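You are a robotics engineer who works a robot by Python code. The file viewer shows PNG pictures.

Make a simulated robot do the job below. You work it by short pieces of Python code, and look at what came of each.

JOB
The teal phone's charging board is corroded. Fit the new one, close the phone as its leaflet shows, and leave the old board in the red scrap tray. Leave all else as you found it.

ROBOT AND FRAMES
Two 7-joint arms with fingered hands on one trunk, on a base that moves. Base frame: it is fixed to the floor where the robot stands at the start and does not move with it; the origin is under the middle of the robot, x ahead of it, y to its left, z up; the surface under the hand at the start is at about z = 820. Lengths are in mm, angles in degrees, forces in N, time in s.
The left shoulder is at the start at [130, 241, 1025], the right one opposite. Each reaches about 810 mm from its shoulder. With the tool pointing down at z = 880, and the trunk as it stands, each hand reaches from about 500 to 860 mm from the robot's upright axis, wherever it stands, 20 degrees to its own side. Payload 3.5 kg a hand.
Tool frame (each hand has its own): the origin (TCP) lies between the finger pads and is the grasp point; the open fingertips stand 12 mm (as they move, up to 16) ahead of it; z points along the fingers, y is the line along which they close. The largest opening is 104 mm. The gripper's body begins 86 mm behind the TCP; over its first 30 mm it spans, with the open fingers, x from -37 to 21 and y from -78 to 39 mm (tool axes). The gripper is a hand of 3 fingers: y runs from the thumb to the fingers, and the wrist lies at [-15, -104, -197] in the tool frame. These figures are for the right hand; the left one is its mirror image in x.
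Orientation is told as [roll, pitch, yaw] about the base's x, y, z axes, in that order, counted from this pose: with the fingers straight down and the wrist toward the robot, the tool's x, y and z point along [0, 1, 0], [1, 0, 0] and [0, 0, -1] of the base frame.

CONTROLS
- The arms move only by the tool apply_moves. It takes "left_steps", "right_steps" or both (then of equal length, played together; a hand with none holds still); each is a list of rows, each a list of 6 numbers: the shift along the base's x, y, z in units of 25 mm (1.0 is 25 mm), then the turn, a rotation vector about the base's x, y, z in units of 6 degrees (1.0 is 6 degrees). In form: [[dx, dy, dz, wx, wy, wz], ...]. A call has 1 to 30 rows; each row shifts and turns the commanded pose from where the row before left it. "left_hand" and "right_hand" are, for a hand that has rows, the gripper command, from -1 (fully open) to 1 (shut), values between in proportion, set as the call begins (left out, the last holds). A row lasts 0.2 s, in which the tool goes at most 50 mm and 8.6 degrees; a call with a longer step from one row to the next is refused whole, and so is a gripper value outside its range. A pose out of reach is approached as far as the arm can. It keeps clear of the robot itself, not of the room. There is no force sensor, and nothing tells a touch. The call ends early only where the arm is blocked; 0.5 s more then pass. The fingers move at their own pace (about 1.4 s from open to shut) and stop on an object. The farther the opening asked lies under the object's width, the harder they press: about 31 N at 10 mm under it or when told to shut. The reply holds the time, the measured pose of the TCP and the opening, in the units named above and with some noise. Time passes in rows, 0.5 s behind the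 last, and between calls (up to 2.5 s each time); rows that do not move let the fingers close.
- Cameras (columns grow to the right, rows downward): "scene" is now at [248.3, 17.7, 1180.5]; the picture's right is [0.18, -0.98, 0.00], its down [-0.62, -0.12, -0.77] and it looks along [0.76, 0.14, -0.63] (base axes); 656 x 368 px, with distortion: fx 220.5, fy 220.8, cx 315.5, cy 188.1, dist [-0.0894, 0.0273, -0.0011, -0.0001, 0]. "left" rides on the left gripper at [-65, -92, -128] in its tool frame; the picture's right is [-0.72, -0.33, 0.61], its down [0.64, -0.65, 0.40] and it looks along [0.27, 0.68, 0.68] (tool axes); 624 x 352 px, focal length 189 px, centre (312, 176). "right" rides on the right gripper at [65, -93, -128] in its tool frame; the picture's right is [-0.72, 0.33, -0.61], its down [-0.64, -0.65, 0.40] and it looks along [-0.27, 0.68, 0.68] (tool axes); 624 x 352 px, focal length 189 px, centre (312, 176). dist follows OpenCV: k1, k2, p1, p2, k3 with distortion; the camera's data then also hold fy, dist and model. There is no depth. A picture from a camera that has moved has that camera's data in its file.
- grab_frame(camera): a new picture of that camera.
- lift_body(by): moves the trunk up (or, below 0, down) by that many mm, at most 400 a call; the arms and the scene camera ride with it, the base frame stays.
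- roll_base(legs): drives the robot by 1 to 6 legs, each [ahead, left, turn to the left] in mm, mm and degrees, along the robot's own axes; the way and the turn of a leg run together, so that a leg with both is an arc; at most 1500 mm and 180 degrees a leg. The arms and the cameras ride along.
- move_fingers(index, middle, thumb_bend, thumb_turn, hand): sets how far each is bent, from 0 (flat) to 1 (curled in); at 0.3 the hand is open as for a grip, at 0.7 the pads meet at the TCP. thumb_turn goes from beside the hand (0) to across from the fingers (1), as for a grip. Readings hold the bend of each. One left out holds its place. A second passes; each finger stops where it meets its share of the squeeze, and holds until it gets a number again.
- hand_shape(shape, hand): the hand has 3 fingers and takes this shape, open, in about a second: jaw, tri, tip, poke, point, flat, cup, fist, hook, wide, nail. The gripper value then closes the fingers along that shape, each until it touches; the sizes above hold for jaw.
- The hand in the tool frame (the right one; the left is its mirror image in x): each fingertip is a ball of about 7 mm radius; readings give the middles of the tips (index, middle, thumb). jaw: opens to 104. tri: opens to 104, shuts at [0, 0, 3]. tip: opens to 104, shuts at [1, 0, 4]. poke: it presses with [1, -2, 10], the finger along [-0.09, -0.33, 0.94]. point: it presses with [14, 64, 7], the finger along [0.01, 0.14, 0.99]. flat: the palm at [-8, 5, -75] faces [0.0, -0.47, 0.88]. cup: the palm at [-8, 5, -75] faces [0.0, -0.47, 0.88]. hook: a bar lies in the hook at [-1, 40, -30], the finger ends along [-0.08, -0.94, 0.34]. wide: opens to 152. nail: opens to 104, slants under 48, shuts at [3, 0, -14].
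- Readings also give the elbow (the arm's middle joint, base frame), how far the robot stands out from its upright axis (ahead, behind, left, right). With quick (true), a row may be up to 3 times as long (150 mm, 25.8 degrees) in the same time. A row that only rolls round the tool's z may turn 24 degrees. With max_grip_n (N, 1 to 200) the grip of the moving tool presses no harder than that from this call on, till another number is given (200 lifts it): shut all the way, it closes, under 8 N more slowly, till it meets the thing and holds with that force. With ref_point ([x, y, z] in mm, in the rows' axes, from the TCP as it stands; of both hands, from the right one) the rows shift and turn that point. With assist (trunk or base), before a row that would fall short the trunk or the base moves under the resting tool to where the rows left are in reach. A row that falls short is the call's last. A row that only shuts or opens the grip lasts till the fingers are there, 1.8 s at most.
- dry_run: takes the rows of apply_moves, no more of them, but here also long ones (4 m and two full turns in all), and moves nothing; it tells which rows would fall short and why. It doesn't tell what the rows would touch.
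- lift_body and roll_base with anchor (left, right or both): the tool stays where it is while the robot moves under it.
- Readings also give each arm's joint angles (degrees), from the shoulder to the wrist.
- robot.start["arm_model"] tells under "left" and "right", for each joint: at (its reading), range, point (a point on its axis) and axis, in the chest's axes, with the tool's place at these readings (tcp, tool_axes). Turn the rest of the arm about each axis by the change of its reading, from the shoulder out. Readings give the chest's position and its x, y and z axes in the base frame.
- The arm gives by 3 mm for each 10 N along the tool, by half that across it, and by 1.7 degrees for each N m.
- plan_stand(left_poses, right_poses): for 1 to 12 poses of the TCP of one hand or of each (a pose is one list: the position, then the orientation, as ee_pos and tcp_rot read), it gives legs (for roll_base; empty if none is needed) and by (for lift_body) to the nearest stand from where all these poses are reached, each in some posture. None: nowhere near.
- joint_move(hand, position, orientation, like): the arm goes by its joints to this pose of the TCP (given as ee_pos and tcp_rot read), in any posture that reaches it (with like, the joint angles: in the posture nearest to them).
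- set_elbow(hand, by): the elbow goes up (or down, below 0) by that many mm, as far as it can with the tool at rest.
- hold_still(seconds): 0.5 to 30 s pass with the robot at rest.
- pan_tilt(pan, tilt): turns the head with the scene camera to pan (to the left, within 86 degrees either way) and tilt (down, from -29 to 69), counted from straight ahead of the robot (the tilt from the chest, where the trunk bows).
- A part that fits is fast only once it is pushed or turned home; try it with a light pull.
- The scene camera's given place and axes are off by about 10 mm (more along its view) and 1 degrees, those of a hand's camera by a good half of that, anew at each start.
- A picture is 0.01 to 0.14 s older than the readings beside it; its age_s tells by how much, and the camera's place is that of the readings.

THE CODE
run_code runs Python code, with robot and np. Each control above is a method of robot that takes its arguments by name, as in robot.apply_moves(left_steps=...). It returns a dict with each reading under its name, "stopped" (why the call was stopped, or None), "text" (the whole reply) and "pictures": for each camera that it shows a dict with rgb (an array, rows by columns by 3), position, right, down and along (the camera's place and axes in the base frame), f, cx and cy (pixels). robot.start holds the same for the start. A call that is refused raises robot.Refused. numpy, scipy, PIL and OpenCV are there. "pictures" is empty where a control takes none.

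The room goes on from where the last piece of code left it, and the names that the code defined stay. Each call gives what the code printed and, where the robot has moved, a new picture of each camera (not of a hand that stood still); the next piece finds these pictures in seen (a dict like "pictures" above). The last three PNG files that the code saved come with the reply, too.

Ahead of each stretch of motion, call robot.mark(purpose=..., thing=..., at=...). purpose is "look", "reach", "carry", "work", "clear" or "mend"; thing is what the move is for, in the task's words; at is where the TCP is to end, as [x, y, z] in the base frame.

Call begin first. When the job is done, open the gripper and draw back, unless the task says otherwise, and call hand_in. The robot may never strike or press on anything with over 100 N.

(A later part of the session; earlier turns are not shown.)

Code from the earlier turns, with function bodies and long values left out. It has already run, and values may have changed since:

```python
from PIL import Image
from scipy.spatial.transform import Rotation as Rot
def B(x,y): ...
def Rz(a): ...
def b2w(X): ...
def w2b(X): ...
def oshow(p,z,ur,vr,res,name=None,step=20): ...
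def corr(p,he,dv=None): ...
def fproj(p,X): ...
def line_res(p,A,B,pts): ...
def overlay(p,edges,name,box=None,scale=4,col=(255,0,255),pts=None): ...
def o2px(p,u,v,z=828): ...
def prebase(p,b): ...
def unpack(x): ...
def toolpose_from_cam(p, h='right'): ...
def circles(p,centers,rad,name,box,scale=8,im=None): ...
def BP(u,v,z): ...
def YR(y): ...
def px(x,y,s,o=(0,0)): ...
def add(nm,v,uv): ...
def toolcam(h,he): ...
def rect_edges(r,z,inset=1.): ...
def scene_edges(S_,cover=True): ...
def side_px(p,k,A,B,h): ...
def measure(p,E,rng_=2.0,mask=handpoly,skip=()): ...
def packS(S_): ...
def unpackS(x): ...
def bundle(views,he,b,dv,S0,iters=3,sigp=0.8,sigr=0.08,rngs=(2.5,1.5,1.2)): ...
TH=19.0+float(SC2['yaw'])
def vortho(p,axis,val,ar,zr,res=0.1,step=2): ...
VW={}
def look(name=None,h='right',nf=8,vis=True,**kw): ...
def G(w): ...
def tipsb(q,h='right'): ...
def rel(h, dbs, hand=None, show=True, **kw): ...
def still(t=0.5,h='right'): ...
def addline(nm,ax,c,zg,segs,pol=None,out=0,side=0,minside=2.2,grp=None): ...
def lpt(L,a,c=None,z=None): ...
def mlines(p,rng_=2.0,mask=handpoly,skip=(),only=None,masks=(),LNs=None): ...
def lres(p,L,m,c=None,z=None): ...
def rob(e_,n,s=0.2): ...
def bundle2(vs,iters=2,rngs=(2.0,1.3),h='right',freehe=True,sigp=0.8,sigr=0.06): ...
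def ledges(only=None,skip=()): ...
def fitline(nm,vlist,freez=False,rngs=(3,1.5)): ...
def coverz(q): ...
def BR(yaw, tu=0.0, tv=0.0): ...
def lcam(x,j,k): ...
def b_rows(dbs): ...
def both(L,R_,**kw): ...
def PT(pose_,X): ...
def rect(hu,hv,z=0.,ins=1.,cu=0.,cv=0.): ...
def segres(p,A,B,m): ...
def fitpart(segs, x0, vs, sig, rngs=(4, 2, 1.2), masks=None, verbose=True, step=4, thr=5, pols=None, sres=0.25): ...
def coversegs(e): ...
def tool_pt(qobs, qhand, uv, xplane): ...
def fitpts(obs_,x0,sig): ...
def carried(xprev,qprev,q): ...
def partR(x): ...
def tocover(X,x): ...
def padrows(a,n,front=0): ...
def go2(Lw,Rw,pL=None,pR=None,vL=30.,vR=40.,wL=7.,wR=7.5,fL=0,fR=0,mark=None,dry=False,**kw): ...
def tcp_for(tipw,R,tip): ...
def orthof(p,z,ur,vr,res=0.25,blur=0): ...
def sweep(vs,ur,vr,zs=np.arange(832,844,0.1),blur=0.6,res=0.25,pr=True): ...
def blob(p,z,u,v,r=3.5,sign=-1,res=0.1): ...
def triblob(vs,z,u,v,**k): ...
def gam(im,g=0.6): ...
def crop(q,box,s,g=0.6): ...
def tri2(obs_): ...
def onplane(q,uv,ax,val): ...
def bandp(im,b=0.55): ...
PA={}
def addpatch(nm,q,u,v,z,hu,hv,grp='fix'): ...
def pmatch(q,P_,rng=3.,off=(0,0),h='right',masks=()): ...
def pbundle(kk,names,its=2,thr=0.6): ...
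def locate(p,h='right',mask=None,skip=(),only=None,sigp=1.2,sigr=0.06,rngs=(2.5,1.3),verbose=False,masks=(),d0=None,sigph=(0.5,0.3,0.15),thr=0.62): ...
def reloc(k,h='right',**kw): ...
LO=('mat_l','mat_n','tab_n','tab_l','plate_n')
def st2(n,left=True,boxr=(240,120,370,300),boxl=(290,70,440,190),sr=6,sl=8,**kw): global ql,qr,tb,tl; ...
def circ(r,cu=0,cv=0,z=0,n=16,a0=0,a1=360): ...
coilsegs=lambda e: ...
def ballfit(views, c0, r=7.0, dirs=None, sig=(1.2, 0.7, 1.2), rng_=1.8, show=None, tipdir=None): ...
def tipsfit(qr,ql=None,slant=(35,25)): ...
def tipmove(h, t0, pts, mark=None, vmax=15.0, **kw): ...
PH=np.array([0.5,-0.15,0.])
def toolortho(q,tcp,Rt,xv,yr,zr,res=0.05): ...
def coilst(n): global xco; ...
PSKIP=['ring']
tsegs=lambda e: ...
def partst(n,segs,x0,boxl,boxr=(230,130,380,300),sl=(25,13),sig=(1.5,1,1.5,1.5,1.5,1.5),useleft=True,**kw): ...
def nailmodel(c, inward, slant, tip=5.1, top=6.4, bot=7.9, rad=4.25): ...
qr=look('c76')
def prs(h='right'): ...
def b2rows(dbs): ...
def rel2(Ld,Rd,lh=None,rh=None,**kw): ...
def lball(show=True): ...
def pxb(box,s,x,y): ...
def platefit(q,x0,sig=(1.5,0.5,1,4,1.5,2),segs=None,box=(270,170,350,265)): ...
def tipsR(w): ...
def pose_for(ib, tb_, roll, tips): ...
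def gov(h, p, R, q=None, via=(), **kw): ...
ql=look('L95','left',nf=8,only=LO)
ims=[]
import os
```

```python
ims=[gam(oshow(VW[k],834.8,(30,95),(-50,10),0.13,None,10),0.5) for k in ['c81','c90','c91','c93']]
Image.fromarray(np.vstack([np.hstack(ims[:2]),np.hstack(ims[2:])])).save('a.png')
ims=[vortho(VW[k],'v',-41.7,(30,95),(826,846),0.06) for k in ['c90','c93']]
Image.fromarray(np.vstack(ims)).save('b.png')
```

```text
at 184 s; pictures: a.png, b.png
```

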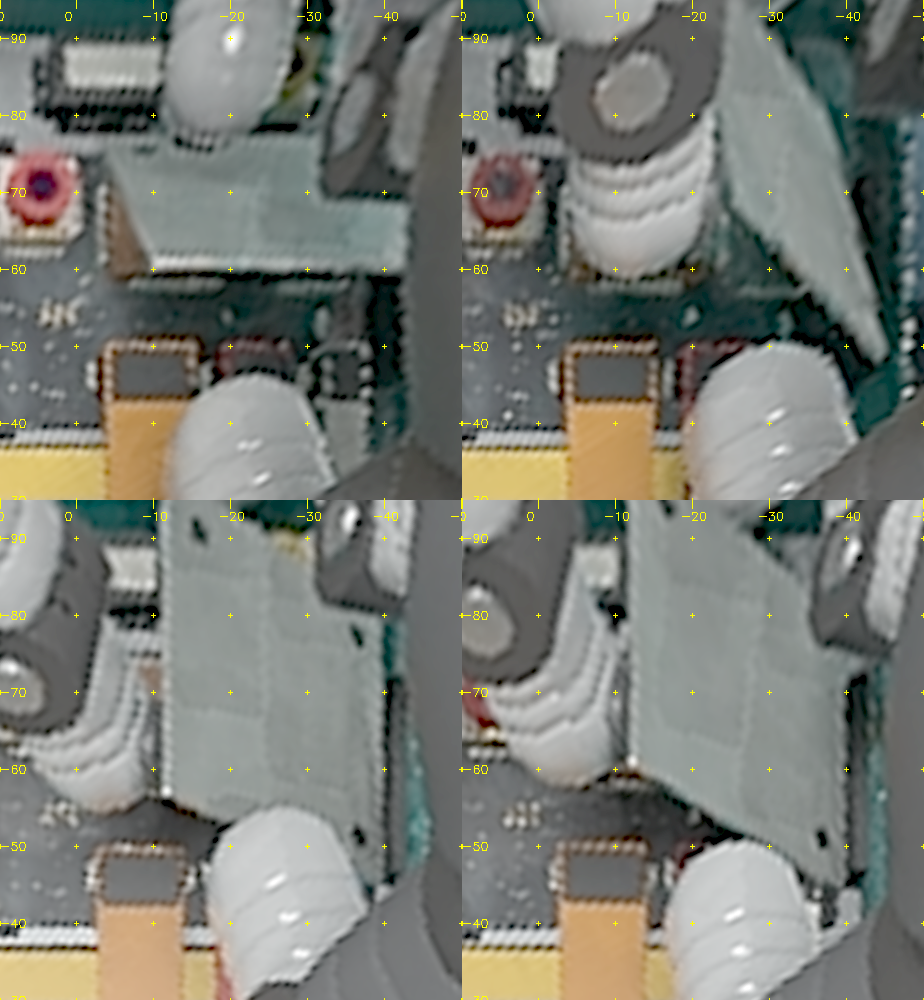

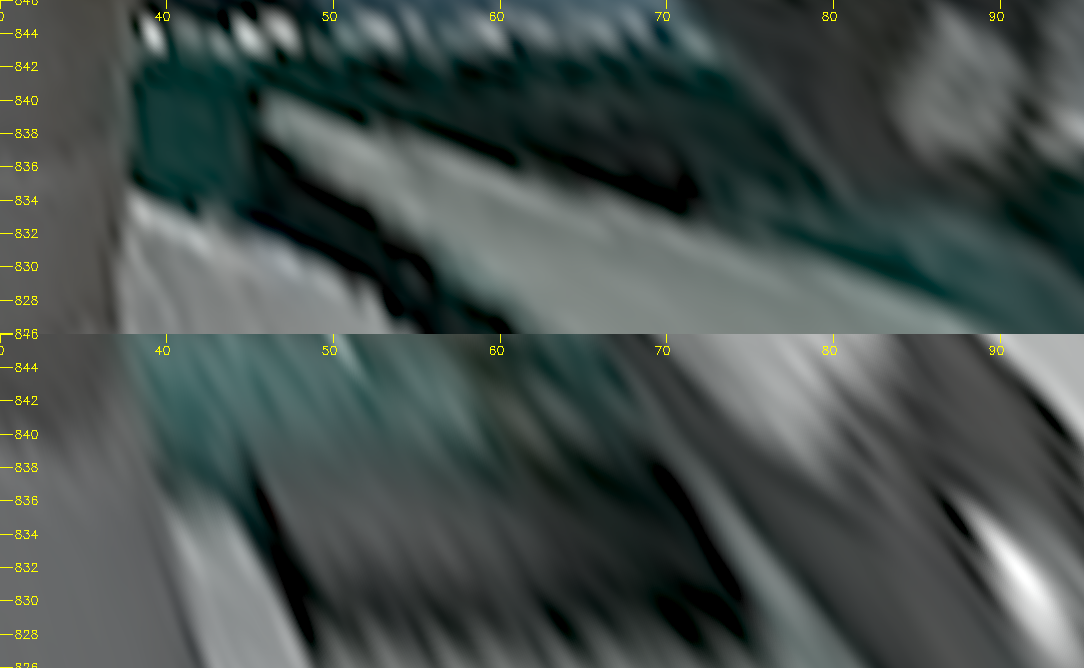

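```python
print({k:(np.round(v['X'],1).tolist() if isinstance(v,dict) and 'X' in v else list(v.keys())) for k,v in PA.items()}); print(PSKIP,LO)
ims=[gam(oshow(VW[k],837.5,(-90,45),(-58,50),0.17,None,10),0.7) for k in ['c46','c95']]
Image.fromarray(np.hstack(ims)).save('a.png')
vs=[VW[k] for k in ('c77','c81','c87','c93','c95')]
sweep(vs,(8,19),(27,34),np.arange(832,841,0.1));sweep(vs,(-24,-13),(27,34),np.arange(832,841,0.1));sweep(vs,(38,48),(29,34),np.arange(832,841,0.1))
```

```text
{'lab': ['c', 'hu', 'hv', 'ref', 'grp', 'src'], 'lab2': ['c', 'hu', 'hv', 'ref', 'grp', 'src'], 'scrNL': ['c', 'hu', 'hv', 'ref', 'grp', 'src'], 'scrNR': ['c', 'hu', 'hv', 'ref', 'grp', 'src'], 'scrFL': ['c', 'hu', 'hv', 'ref', 'grp', 'src'], 'tph_fr': ['c', 'hu', 'hv', 'ref', 'grp', 'src'], 'tph_fl': ['c', 'hu', 'hv', 'ref', 'grp', 'src'], 'tph_nr': ['c', 'hu', 'hv', 'ref', 'grp', 'src'], 'blue': ['c', 'hu', 'hv', 'ref', 'grp', 'src'], 'red': ['c', 'hu', 'hv', 'ref', 'grp', 'src'], 'dark': ['c', 'hu', 'hv', 'ref', 'grp', 'src'], 'pcb': ['c', 'hu', 'hv', 'ref', 'grp', 'src'], 'holeL': ['c', 'hu', 'hv', 'ref', 'grp', 'src'], 'holeM': ['c', 'hu', 'hv', 'ref', 'grp', 'src'], 'ring': ['c', 'hu', 'hv', 'ref', 'grp', 'src']}
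['ring'] ('mat_l', 'mat_n', 'tab_n', 'tab_l', 'plate_n')
(8, 19) (27, 34) z 834.0 ncc [0.93 0.96 0.93 0.83 0.73 0.78 0.8  0.76 0.78 0.98] pairs [838.5 840.8 838.3 834.  834.6 834.1 833.5 834.  833.7 840.6]
(-24, -13) (27, 34) z 833.8 ncc [0.94 0.98 0.94 0.88 0.83 0.88 0.86 0.86 0.87 0.95] pairs [837.1 835.  838.  834.  834.3 834.  833.2 833.7 833.3 840.9]
(38, 48) (29, 34) z 832.8 ncc [0.96 0.98 0.97 0.95 0.91 0.96 0.94 0.92 0.96 0.99] pairs [834.  833.1 832.8 832.8 833.2 833.  832.4 832.8 832.7 835. ]
at 184 s; pictures: a.png
```

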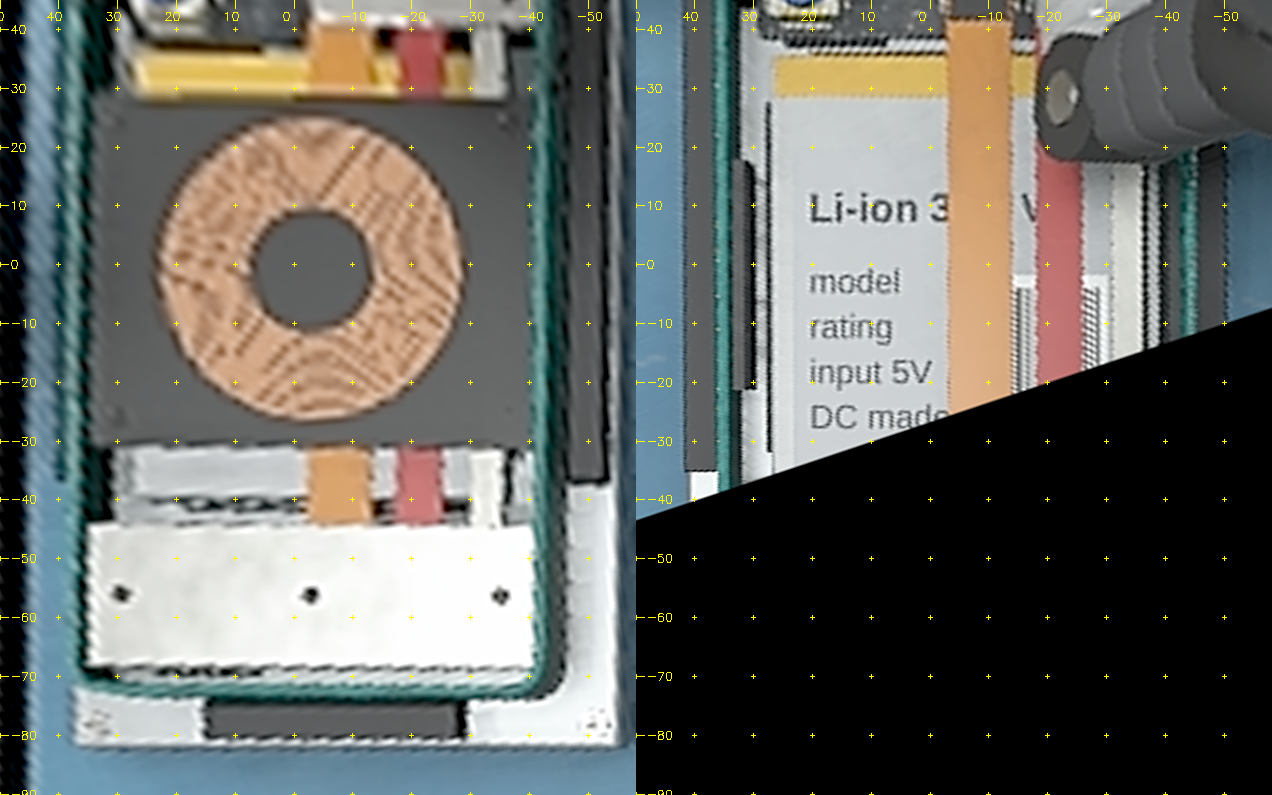

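```python
vs=[VW[k] for k in ('c77','c79','c81','c83','c93','c92')]
for (u0,u1,v0,v1) in ((4,15,2,23),(-14,1,6,23),(-30,-14,2,23)): sweep(vs[:5] if u0>-20 else [VW['c77'],VW['c81'],VW['c93']],(u0,u1),(v0,v1),np.arange(833,839,0.1))
ims=[gam(oshow(VW[k],836.0,(-50,45),(-20,40),0.15,None,10),0.9) for k in ['c77','c81','c93']]
Image.fromarray(np.hstack(ims)).save('a.png')
```

```text
(4, 15) (2, 23) z 836.9 ncc [0.99 0.99 0.99 0.99 0.99 0.99 0.99 0.99 0.99 0.98] pairs [837.6 837.6 838.9 836.8 836.9 838.2 836.9 836.8 837.1 836.7]
(-14, 1) (6, 23) z 837.0 ncc [0.98 0.99 1.   0.99 0.99 0.99 0.99 0.97 0.97 0.97] pairs [838.  837.9 838.9 837.  836.3 838.1 837.  836.9 837.1 836.8]
(-30, -14) (2, 23) z 837.1 ncc [0.99 0.63 0.58] pairs [837.3 837.1 837.1]
at 184 s; pictures: a.png
```

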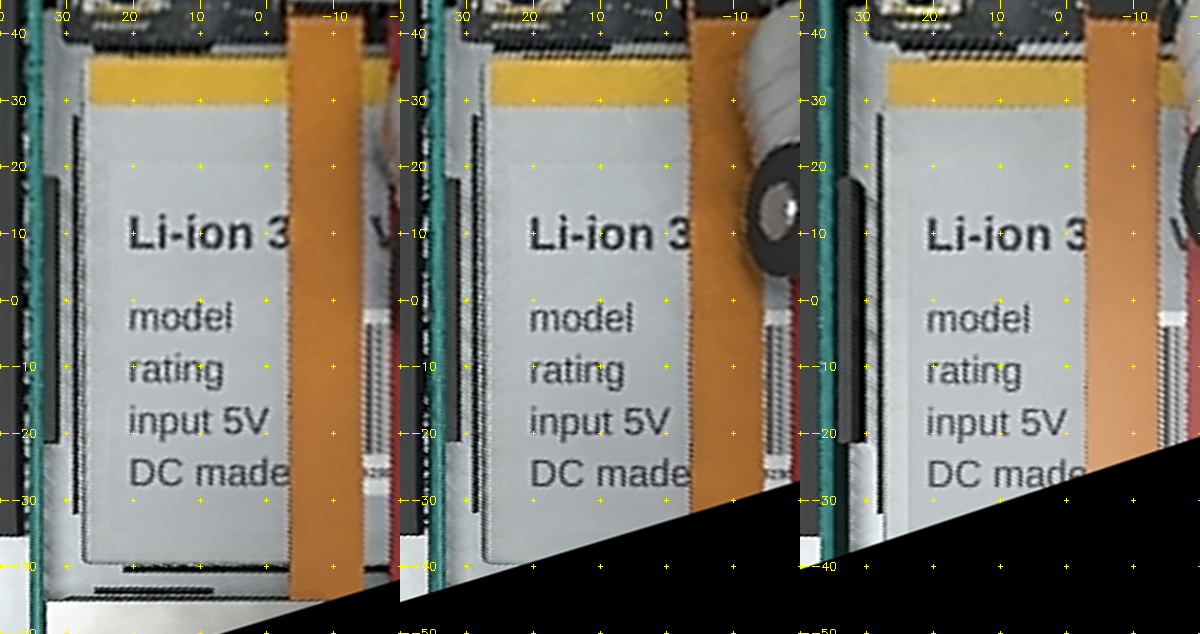

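```python
print(PH,{k:(v['c'].round(1).tolist(),v['grp']) for k,v in PA.items()})
q=VW['c81']
for nm,(u,v,hu,hv) in {'bLi':(9.5,13,4,8.5),'bmod':(-6.8,13,7,8.5),'binp':(-22.5,12,7,9.5),'byel':(32,26,6,4)}.items():
    addpatch(nm,q,u,v,836.8,hu,hv,'ph');PA[nm]['c']=PA[nm]['c']-q['ph']*[1,1,0]
PH[:]=[-0.1,-0.15,0]
# thumb ball over the plate at (-61,0,853); opening 44
R=BR(0,4);tips=tipsR(44);tcp=BP(-61,0,854)-R@tips[1];print(w2b(tcp),w2b(tcp+R@tips[0]))
r=gov('right',tcp,R,qr,via=[(BP(25,-22,852),Rot.from_rotvec(0.5*Rot.from_matrix(R@qr['Rt'].T).as_rotvec()).as_matrix()@qr['Rt'])],vmax=25,hand=G(44),max_grip_n=10,mark=('reach','bottom plate'))
st2(96,boxr=(230,130,380,300),boxl=(330,50,480,170),sr=6,sl=7);bl=tipsfit(qr,None,(30,22));print(bl.round(1))
```

```text
[ 0.5  -0.15  0.  ] {'lab': ([-35.1, 124.7, 830.5], 'fix'), 'lab2': ([-35.8, 147.4, 831.5], 'fix'), 'scrNL': ([-77.9, 39.5, 828.7], 'fix'), 'scrNR': ([-78.0, -48.5, 828.6], 'fix'), 'scrFL': ([98.7, 38.9, 829.5], 'fix'), 'tph_fr': ([61.4, 109.4, 830.3], 'fix'), 'tph_fl': ([58.3, 169.8, 830.3], 'fix'), 'tph_nr': ([-78.1, 102.1, 830.2], 'fix'), 'blue': ([47.7, 22.0, 837.3], 'ph'), 'red': ([67.0, 5.9, 837.1], 'ph'), 'dark': ([65.5, 22.1, 837.4], 'ph'), 'pcb': ([47.7, 6.3, 834.8], 'ph'), 'holeL': ([-55.9, 28.0, 838.7], 'ph'), 'holeM': ([-55.9, -4.0, 838.6], 'ph'), 'ring': ([-1.7, -3.9, 839.0], 'ph')}
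[-30.58  -1.6  841.19] [ -2.65  -0.1  856.78]
t 185.3 [-32.61  -2.7  843.1 ] [0.2, -4.3, 19.3] w 43.4 [[0.9, 29.7, -13.2], [-8.2, -3.7, -48.1], [0.8, -30.5, -15.2]] [0.62, 0.93, 0.4, 1.0]
   lines 97 patches ['lab', 'lab2', 'scrNL', 'tph_fr', 'tph_fl', 'tph_nr', 'blue', 'dark', 'holeL', 'bLi', 'bmod', 'binp'] ph [-0.06  0.   -0.01] sd [0.09 0.1  0.09]
look c96 tcp(b) [-33.2   -3.1  844.61] rpy [ 0.1  -4.14 -0.02] | cam [-33.98  -3.29 845.05] | read [-32.61  -2.7  843.1 ] d [ 0.56  0.43 -0.54  0.   -0.05  0.01]
R tips [[-4.5, -2.2, 859.9], [-64.7, -2.3, 857.6]] w 43.4 [0.62, 0.93, 0.4, 1.0]
   lines 82 patches ['lab', 'lab2', 'tph_fr', 'tph_nr', 'holeL', 'holeM', 'bLi', 'bmod', 'binp', 'byel'] ph [-0.01 -0.23 -0.01] sd [0.17 0.14 0.15]
look L96 tcp(b) [ 68.22  74.85 841.92] rpy [-14.9  -11.85 -90.11] | cam [ 69.26  76.71 841.31] | read [ 69.26  75.48 841.3 ] d [-0.49 -2.24  0.66  0.08 -0.08 -0.02]
L tip [ 54.5  15.2 857.8] [-14.0, 61.7, 0.3]
[[ -5.8  -2.5 859.8]
 [-64.   -2.1 857.6]]
at 185 s; pictures: scene, right, left, r.png, l.png
```

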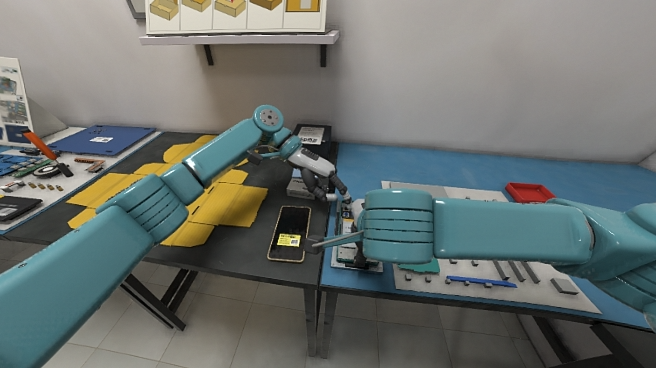

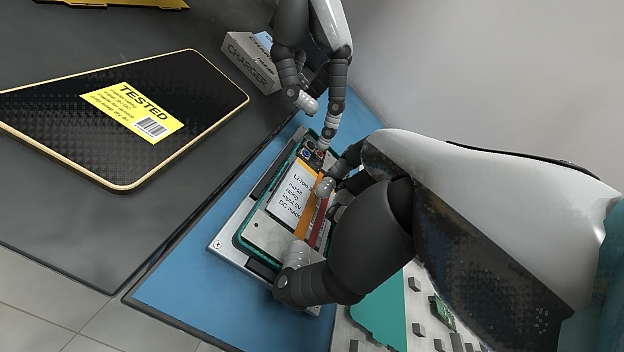

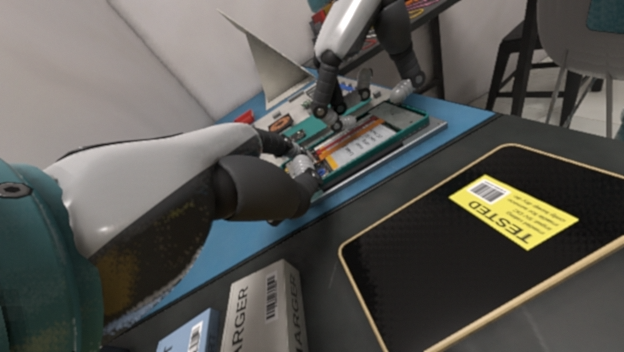

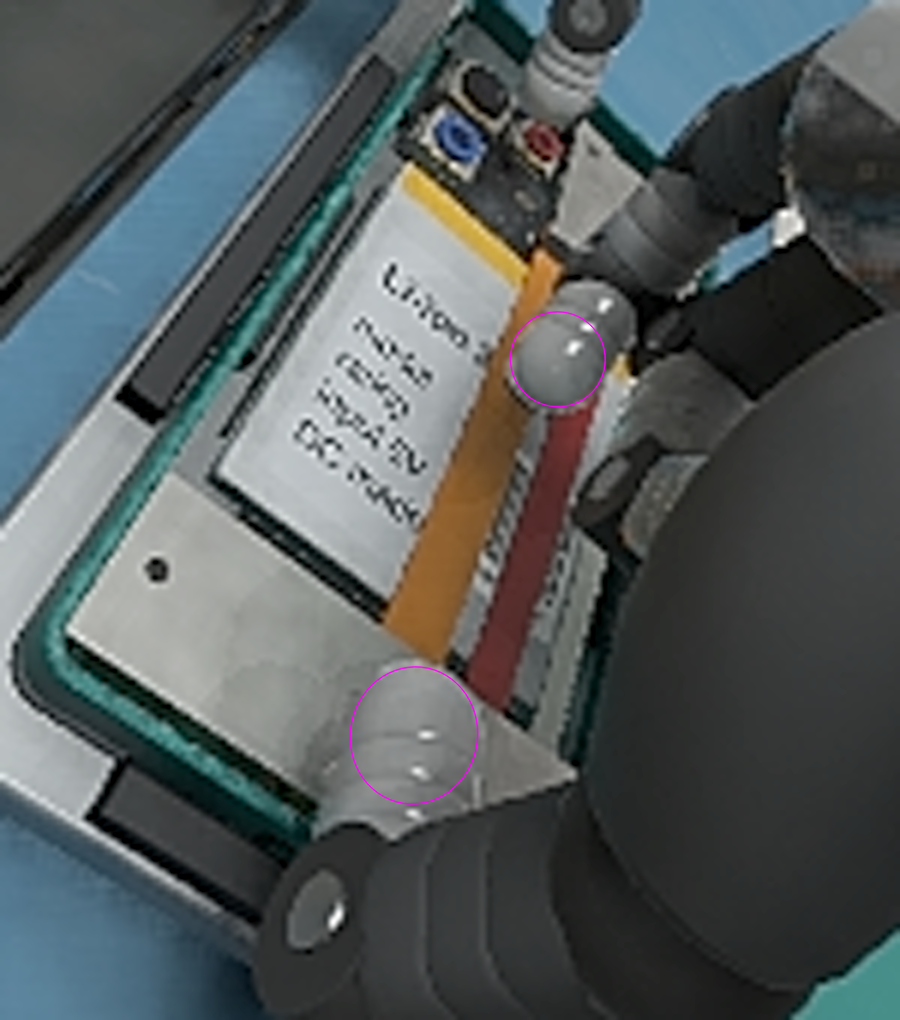

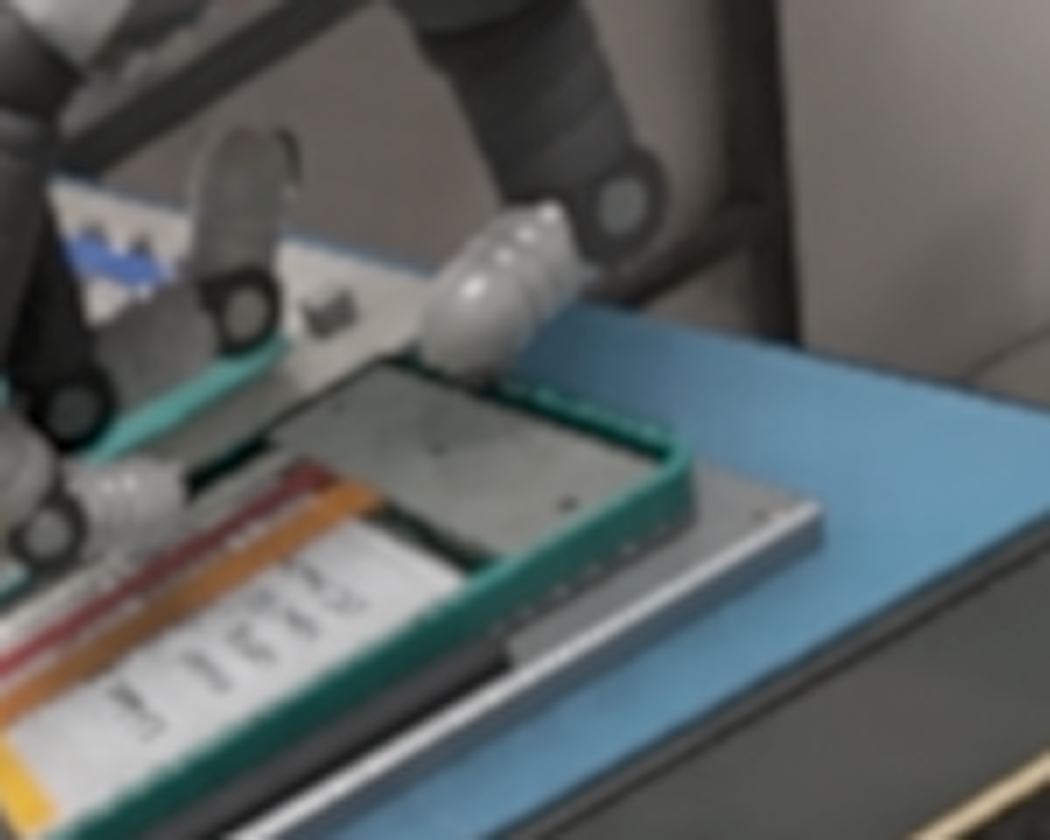

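```python
robot.mark(purpose='work',thing='bottom plate (unclip and slide it)',at=[float(a) for a in BP(-19,-3,833)])
r=rel('right',[(2.5,0,-4),(1.5,0,-4.5),(0,0,-2.5),(0,0,-1.2),(2,0,0),(4,0,0),(4,0,0)])
PSKIP+=['holeL','holeM']
st2(97,boxr=(230,130,380,300),boxl=(330,50,480,170),sr=6,sl=7);bl=tipsfit(qr,None,(30,22));print(bl.round(1))
oshow(qr,838.9,(-85,0),(-50,45),0.12,'a.png',10);
```

```text
t 187.1 stop None [-21.4    0.91 832.4 ] [0.3, -3.9, 19.4] w 43.4 [[0.9, 29.7, -13.2], [-8.2, -3.7, -48.1], [0.8, -30.5, -15.2]]
   lines 86 patches ['lab', 'lab2', 'scrNL', 'scrNR', 'tph_fr', 'tph_fl', 'tph_nr', 'blue', 'dark', 'bLi', 'bmod', 'binp'] ph [0.57 0.13 0.02] sd [0.09 0.08 0.09]
look c97 tcp(b) [-20.53  -0.62 833.2 ] rpy [ 0.19 -3.75  0.07] | cam [-20.34   0.18 833.65] | read [-21.4    0.91 832.4 ] d [ 0.   -0.66 -0.56 -0.07 -0.04  0.01]
R tips [[8.2, 0.3, 848.3], [-52.0, 0.1, 846.4]] w 43.4 [0.62, 0.93, 0.4, 1.0]
   lines 79 patches ['lab', 'lab2', 'tph_fr', 'tph_nr', 'bLi', 'bmod', 'binp', 'byel'] ph [ 0.53 -0.11 -0.04] sd [0.16 0.12 0.15]
look L97 tcp(b) [ 67.51  74.74 842.32] rpy [-14.88 -11.85 -90.05] | cam [ 68.61  76.66 841.73] | read [ 67.37  76.14 840.5 ] d [-0.59 -2.36  0.64  0.07 -0.07  0.03]
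L tip [ 53.8  15.  858.2] [-14.0, 61.7, 0.3]
[[  7.1   0.  848. ]
 [-52.   -0.  846.9]]
at 187 s; pictures: scene, right, r.png, l.png, a.png
```

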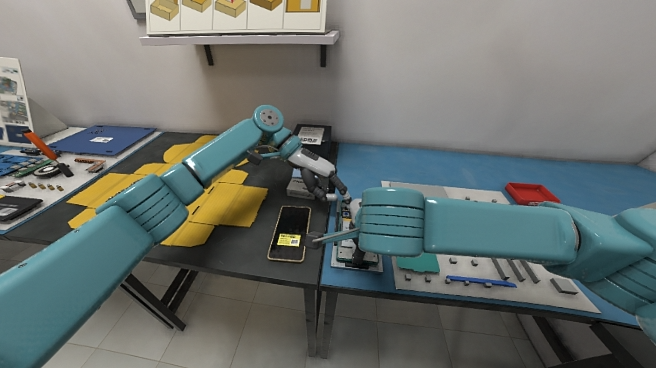

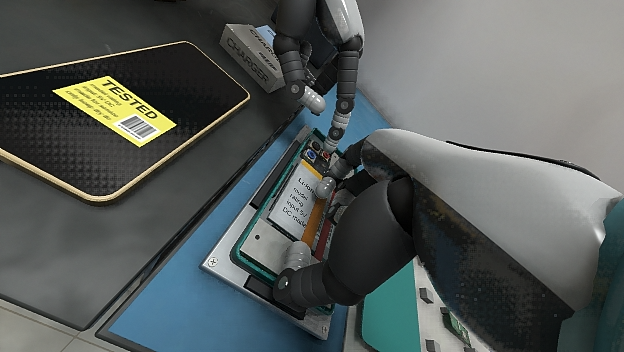

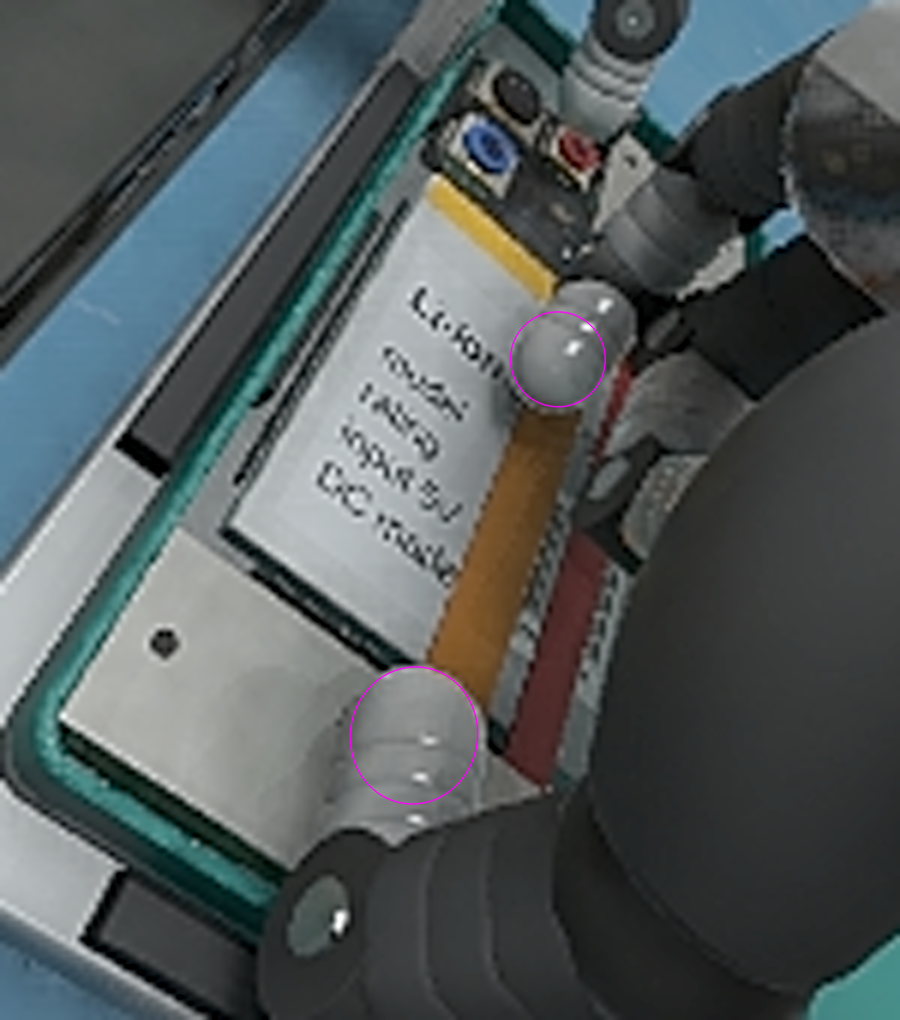

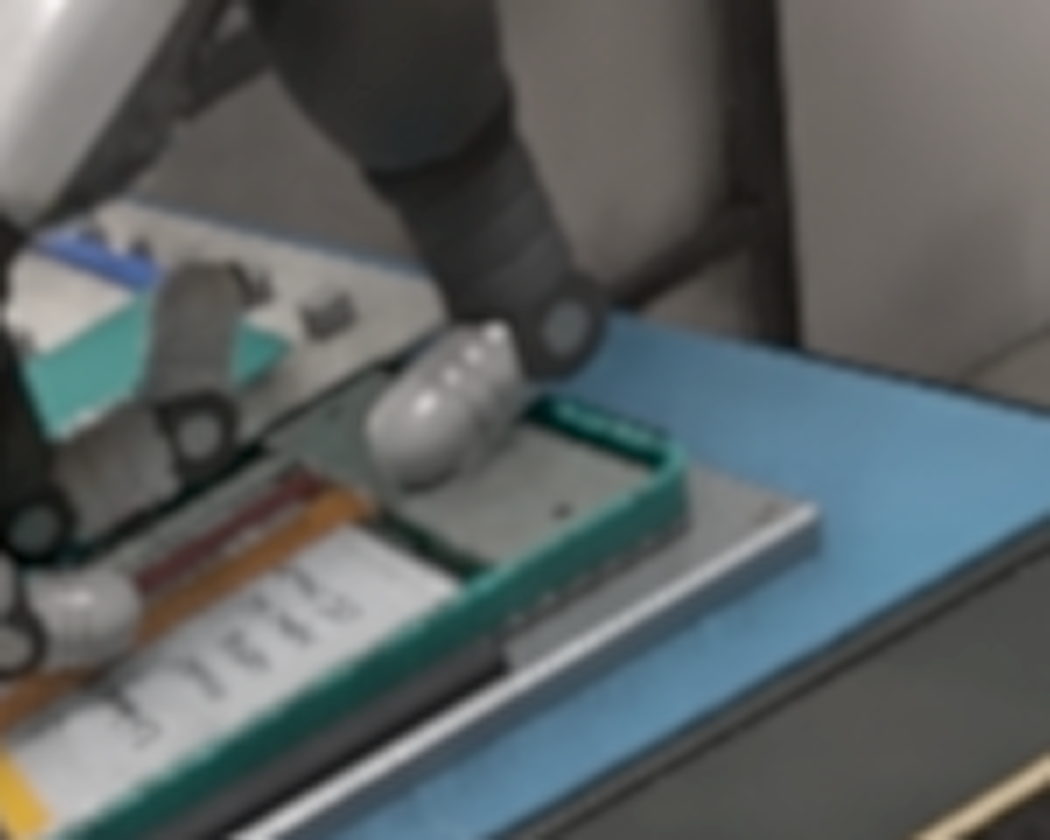

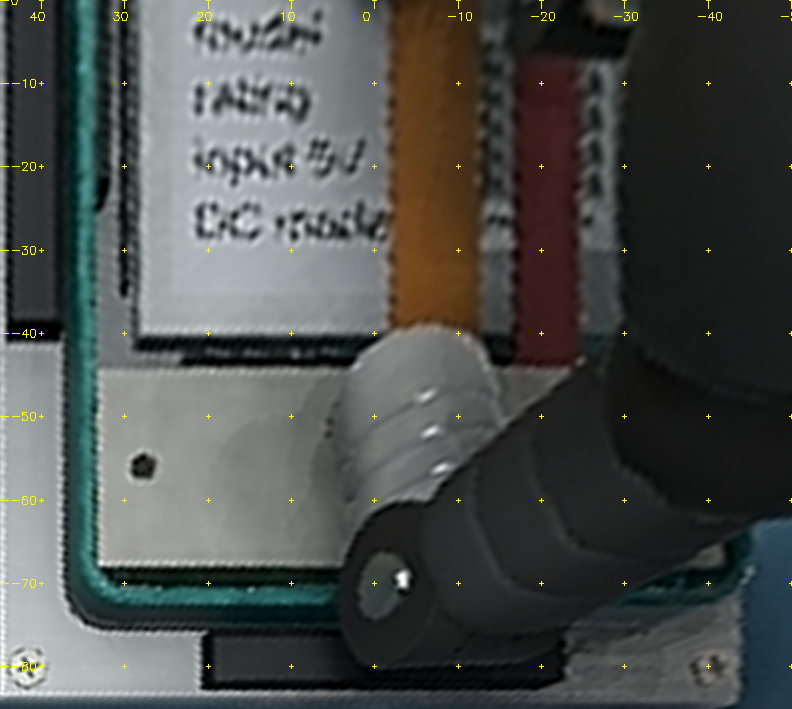

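```python
PH[:]=[0.55,0.0,0]
def tipsR(w):
    g=(w+14.7)/2;return np.array([(np.interp(w,[20,32,42],[2.4,2.0,1.0]),g-0.5,-13.8),(np.interp(w,[20,32,42],[2.3,1.8,1.2]),-g-0.5,-15.2)])
R=BR(0,-8);tips=tipsR(25);tcp=BP(-33,5.5,847.5)-R@tips[0];print(w2b(tcp),w2b(tcp+R@tips[1]))
rel('right',[(0,0,5)],show=False)
q=dict(qr);q['tcp']=qr['tcp']+[0,0,3.8]
r=gov('right',tcp,R,q,via=[(q['tcp']+Rz(TH)@np.array([-15,2,3.]),BR(0,-2))],vmax=12,hand=G(25),max_grip_n=15,mark=('reach','bottom plate'))
st2(98,boxr=(230,130,380,300),boxl=(330,50,480,170),sr=6,sl=7);bl=tipsfit(qr,None,(20,10));print(bl.round(1))
```

```text
[-54.08   3.27 836.53] [-72.12   5.36 854.41]
t 189.2 [-52.63   1.86 834.1 ] [0.1, 7.5, 19.3] w 25.5 [[2.1, 18.1, -14.2], [-8.2, -4.1, -48.0], [2.4, -21.2, -14.7]] [0.72, 0.93, 0.5, 1.0]
   lines 90 patches ['lab', 'lab2', 'scrNL', 'tph_fr', 'tph_fl', 'tph_nr', 'blue', 'red', 'dark'] ph [ 0.51  0.1  -0.01] sd [0.11 0.12 0.09]
look c98 tcp(b) [-52.63   2.56 834.05] rpy [0.03 7.51 0.04] | cam [-51.81   4.42 834.94] | read [-52.63   1.86 834.1 ] d [-0.23 -2.04 -0.91 -0.   -0.02  0.02]
R tips [[-32.8, 4.7, 845.8], [-71.7, 4.9, 851.4]] w 25.5 [0.72, 0.93, 0.5, 1.0]
   lines 72 patches ['lab', 'lab2', 'scrNL', 'tph_fr', 'tph_nr', 'bLi', 'bmod', 'byel'] ph [ 0.76 -0.08  0.03] sd [0.16 0.12 0.15]
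look L98 tcp(b) [ 68.19  74.87 842.22] rpy [-14.94 -11.86 -90.03] | cam [ 69.22  76.75 841.52] | read [ 68.8   76.28 840.2 ] d [-0.51 -2.27  0.75  0.06 -0.04  0.04]
L tip [ 54.6  15.2 858.1] [-14.0, 61.7, 0.3]
[[-33.1   4.7 845.4]
 [-71.6   4.6 852.8]]
at 189 s; pictures: scene, right, r.png, l.png
```

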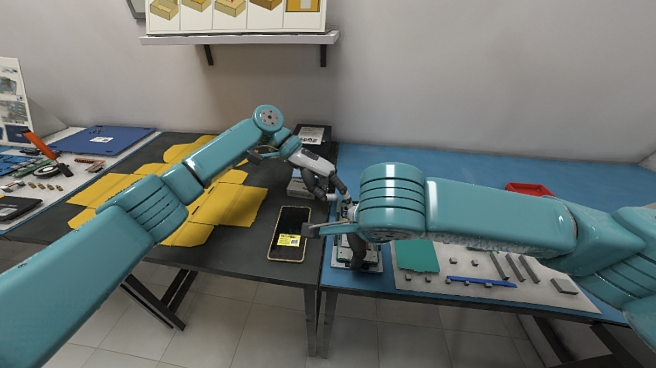

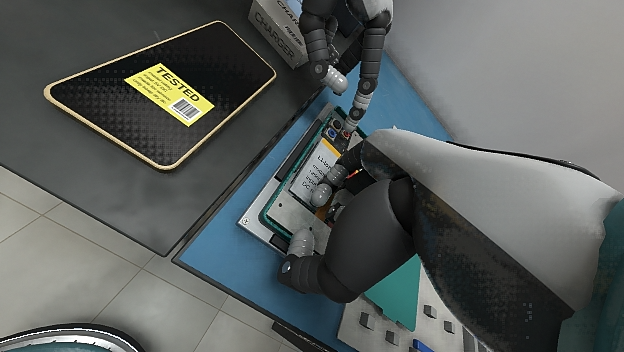

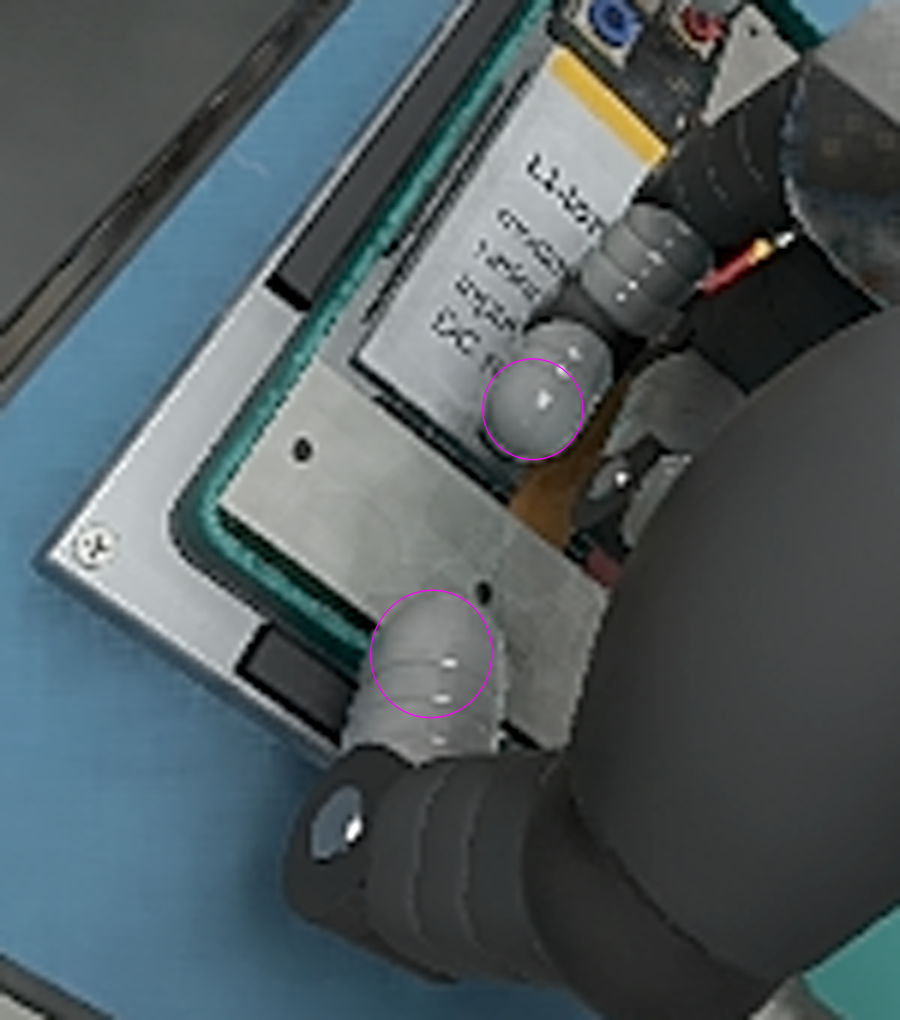

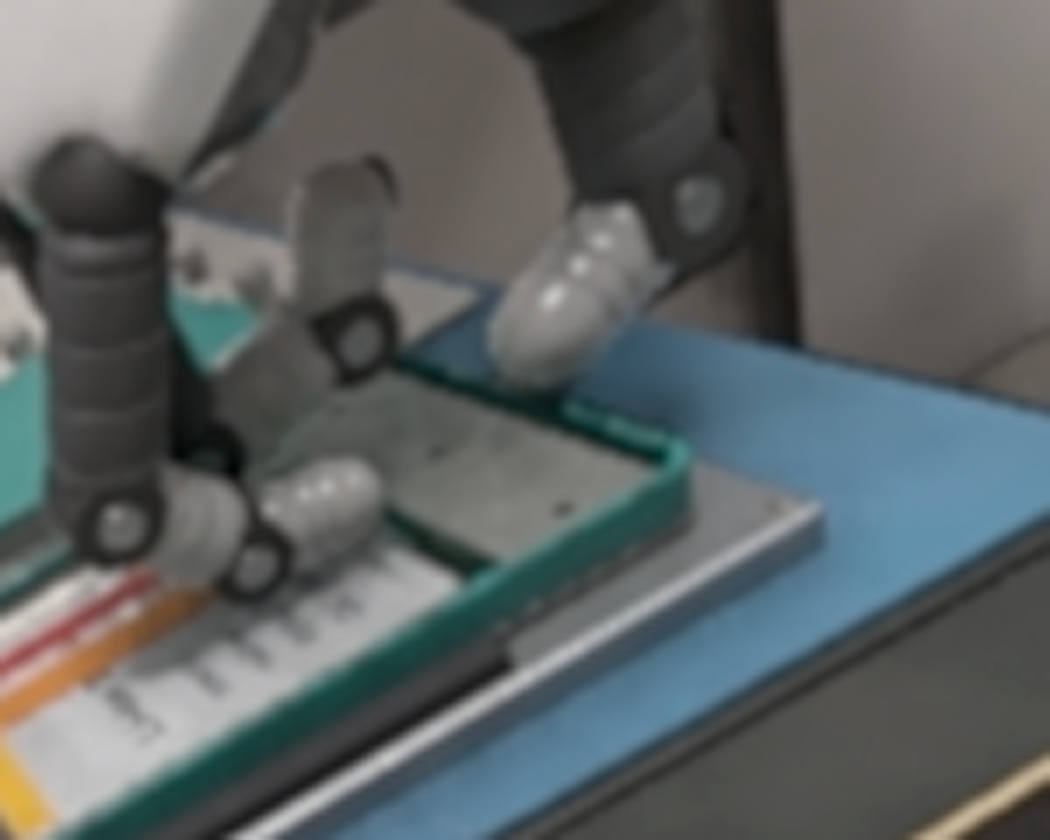

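```python
robot.mark(purpose='work',thing='bottom plate (lever its far edge)',at=[float(a) for a in BP(-62,3,833)])
r=rel('right',[(-1.5,0.5,-1.8),(-2,0,-1.0)])
st2(99,boxr=(270,150,360,260),boxl=(340,90,420,150),sr=9,sl=13);bl=tipsfit(qr,ql,(12,18));print(bl.round(1))
```

```text
t 189.9 stop None [-55.91   2.79 831.7 ] [0.1, 7.5, 19.3] w 25.2 [[1.8, 19.3, -14.2], [-8.2, -4.1, -48.0], [3.5, -19.2, -14.5]]
   lines 92 patches ['lab', 'lab2', 'scrNL', 'tph_fr', 'tph_fl', 'tph_nr', 'blue', 'red', 'dark'] ph [ 0.62  0.1  -0.  ] sd [0.1  0.12 0.09]
look c99 tcp(b) [-56.03   2.18 831.78] rpy [ 0.07  7.48 -0.  ] | cam [-55.19   3.71 831.44] | read [-55.91   2.79 831.7 ] d [-0.32 -1.67  0.32 -0.01 -0.02 -0.01]
R tips [[-35.0, 4.0, 843.4], [-73.2, 5.7, 848.7]] w 25.2 [0.71, 0.93, 0.5, 1.0]
   lines 72 patches ['lab', 'lab2', 'scrNL', 'tph_fr', 'tph_nr', 'bLi', 'bmod', 'byel'] ph [ 0.77 -0.1   0.03] sd [0.16 0.12 0.15]
look L99 tcp(b) [ 68.16  74.89 842.24] rpy [-14.94 -11.86 -90.02] | cam [ 69.24  76.75 841.52] | read [ 68.8   76.28 840.3 ] d [-0.55 -2.26  0.77  0.05 -0.04  0.04]
L tip [ 54.5  15.2 858.2] [-14.0, 61.7, 0.3]
[[-35.6   4.2 843.5]
 [-73.6   5.5 850. ]]
at 190 s; pictures: scene, right, r.png, l.png
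```

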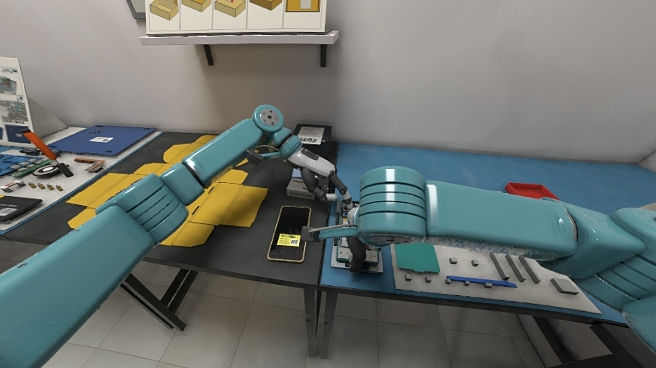

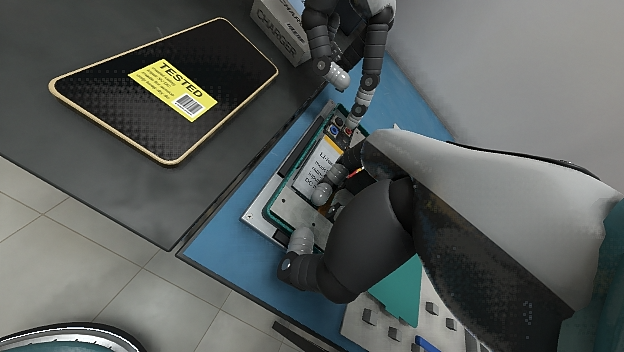

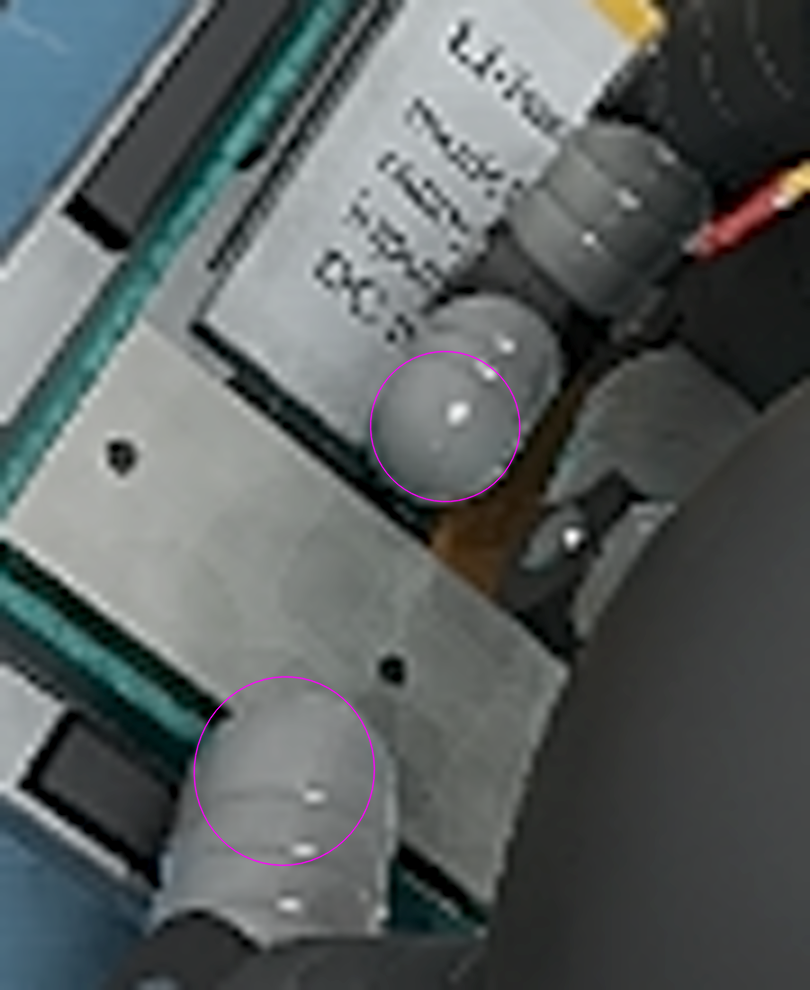

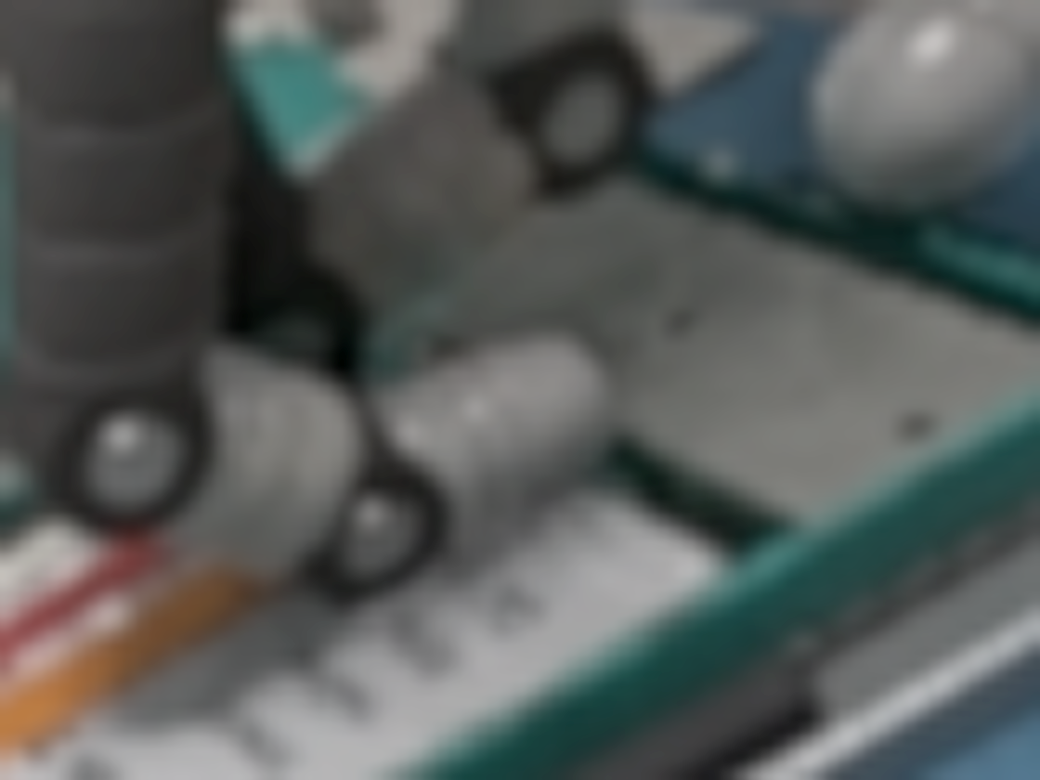

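```python
r=rel('right',[(-3,0.3,0),(-3,0,0),(-2.5,0,0),(-1.5,0,0)])
st2(100,boxr=(270,150,360,260),boxl=(340,90,420,150),sr=9,sl=13);bl=tipsfit(qr,ql,(12,18));print(bl.round(1))
oshow(qr,838.9,(-85,-15),(-50,45),0.12,'a.png',10);
```

```text
t 191.2 stop None [-62.08   4.52 832.7 ] [0.2, 7.1, 19.2] w 27.9 [[1.6, 22.8, -12.9], [-8.2, -4.1, -48.0], [3.5, -19.2, -14.5]]
   lines 90 patches ['lab', 'lab2', 'scrNL', 'tph_fr', 'tph_fl', 'tph_nr', 'blue', 'red', 'dark'] ph [ 0.17  0.06 -0.05] sd [0.1  0.12 0.1 ]
look c100 tcp(b) [-62.71   3.4  833.12] rpy [ 0.12  7.14 -0.07] | cam [-62.93   4.46 831.3 ] | read [-62.08   4.52 832.7 ] d [ 0.48 -0.88  1.76  0.   -0.04 -0.03]
R tips [[-38.5, 4.9, 843.1], [-80.0, 6.9, 849.9]] w 27.9 [0.69, 0.93, 0.5, 1.0]
   lines 74 patches ['lab', 'lab2', 'tph_fr', 'tph_nr', 'bLi', 'bmod', 'binp', 'byel'] ph [-0.01  0.11 -0.02] sd [0.16 0.13 0.15]
look L100 tcp(b) [ 68.37  75.44 842.01] rpy [-14.94 -11.83 -90.05] | cam [ 69.48  77.32 841.17] | read [ 69.58  77.6  840.6 ] d [-0.56 -2.32  0.92  0.08 -0.05  0.02]
L tip [ 54.7  15.7 857.9] [-14.0, 61.7, 0.3]
[[-39.3   5.  843.2]
 [-80.9   6.3 851. ]]
at 191 s; pictures: scene, right, r.png, l.png, a.png
```

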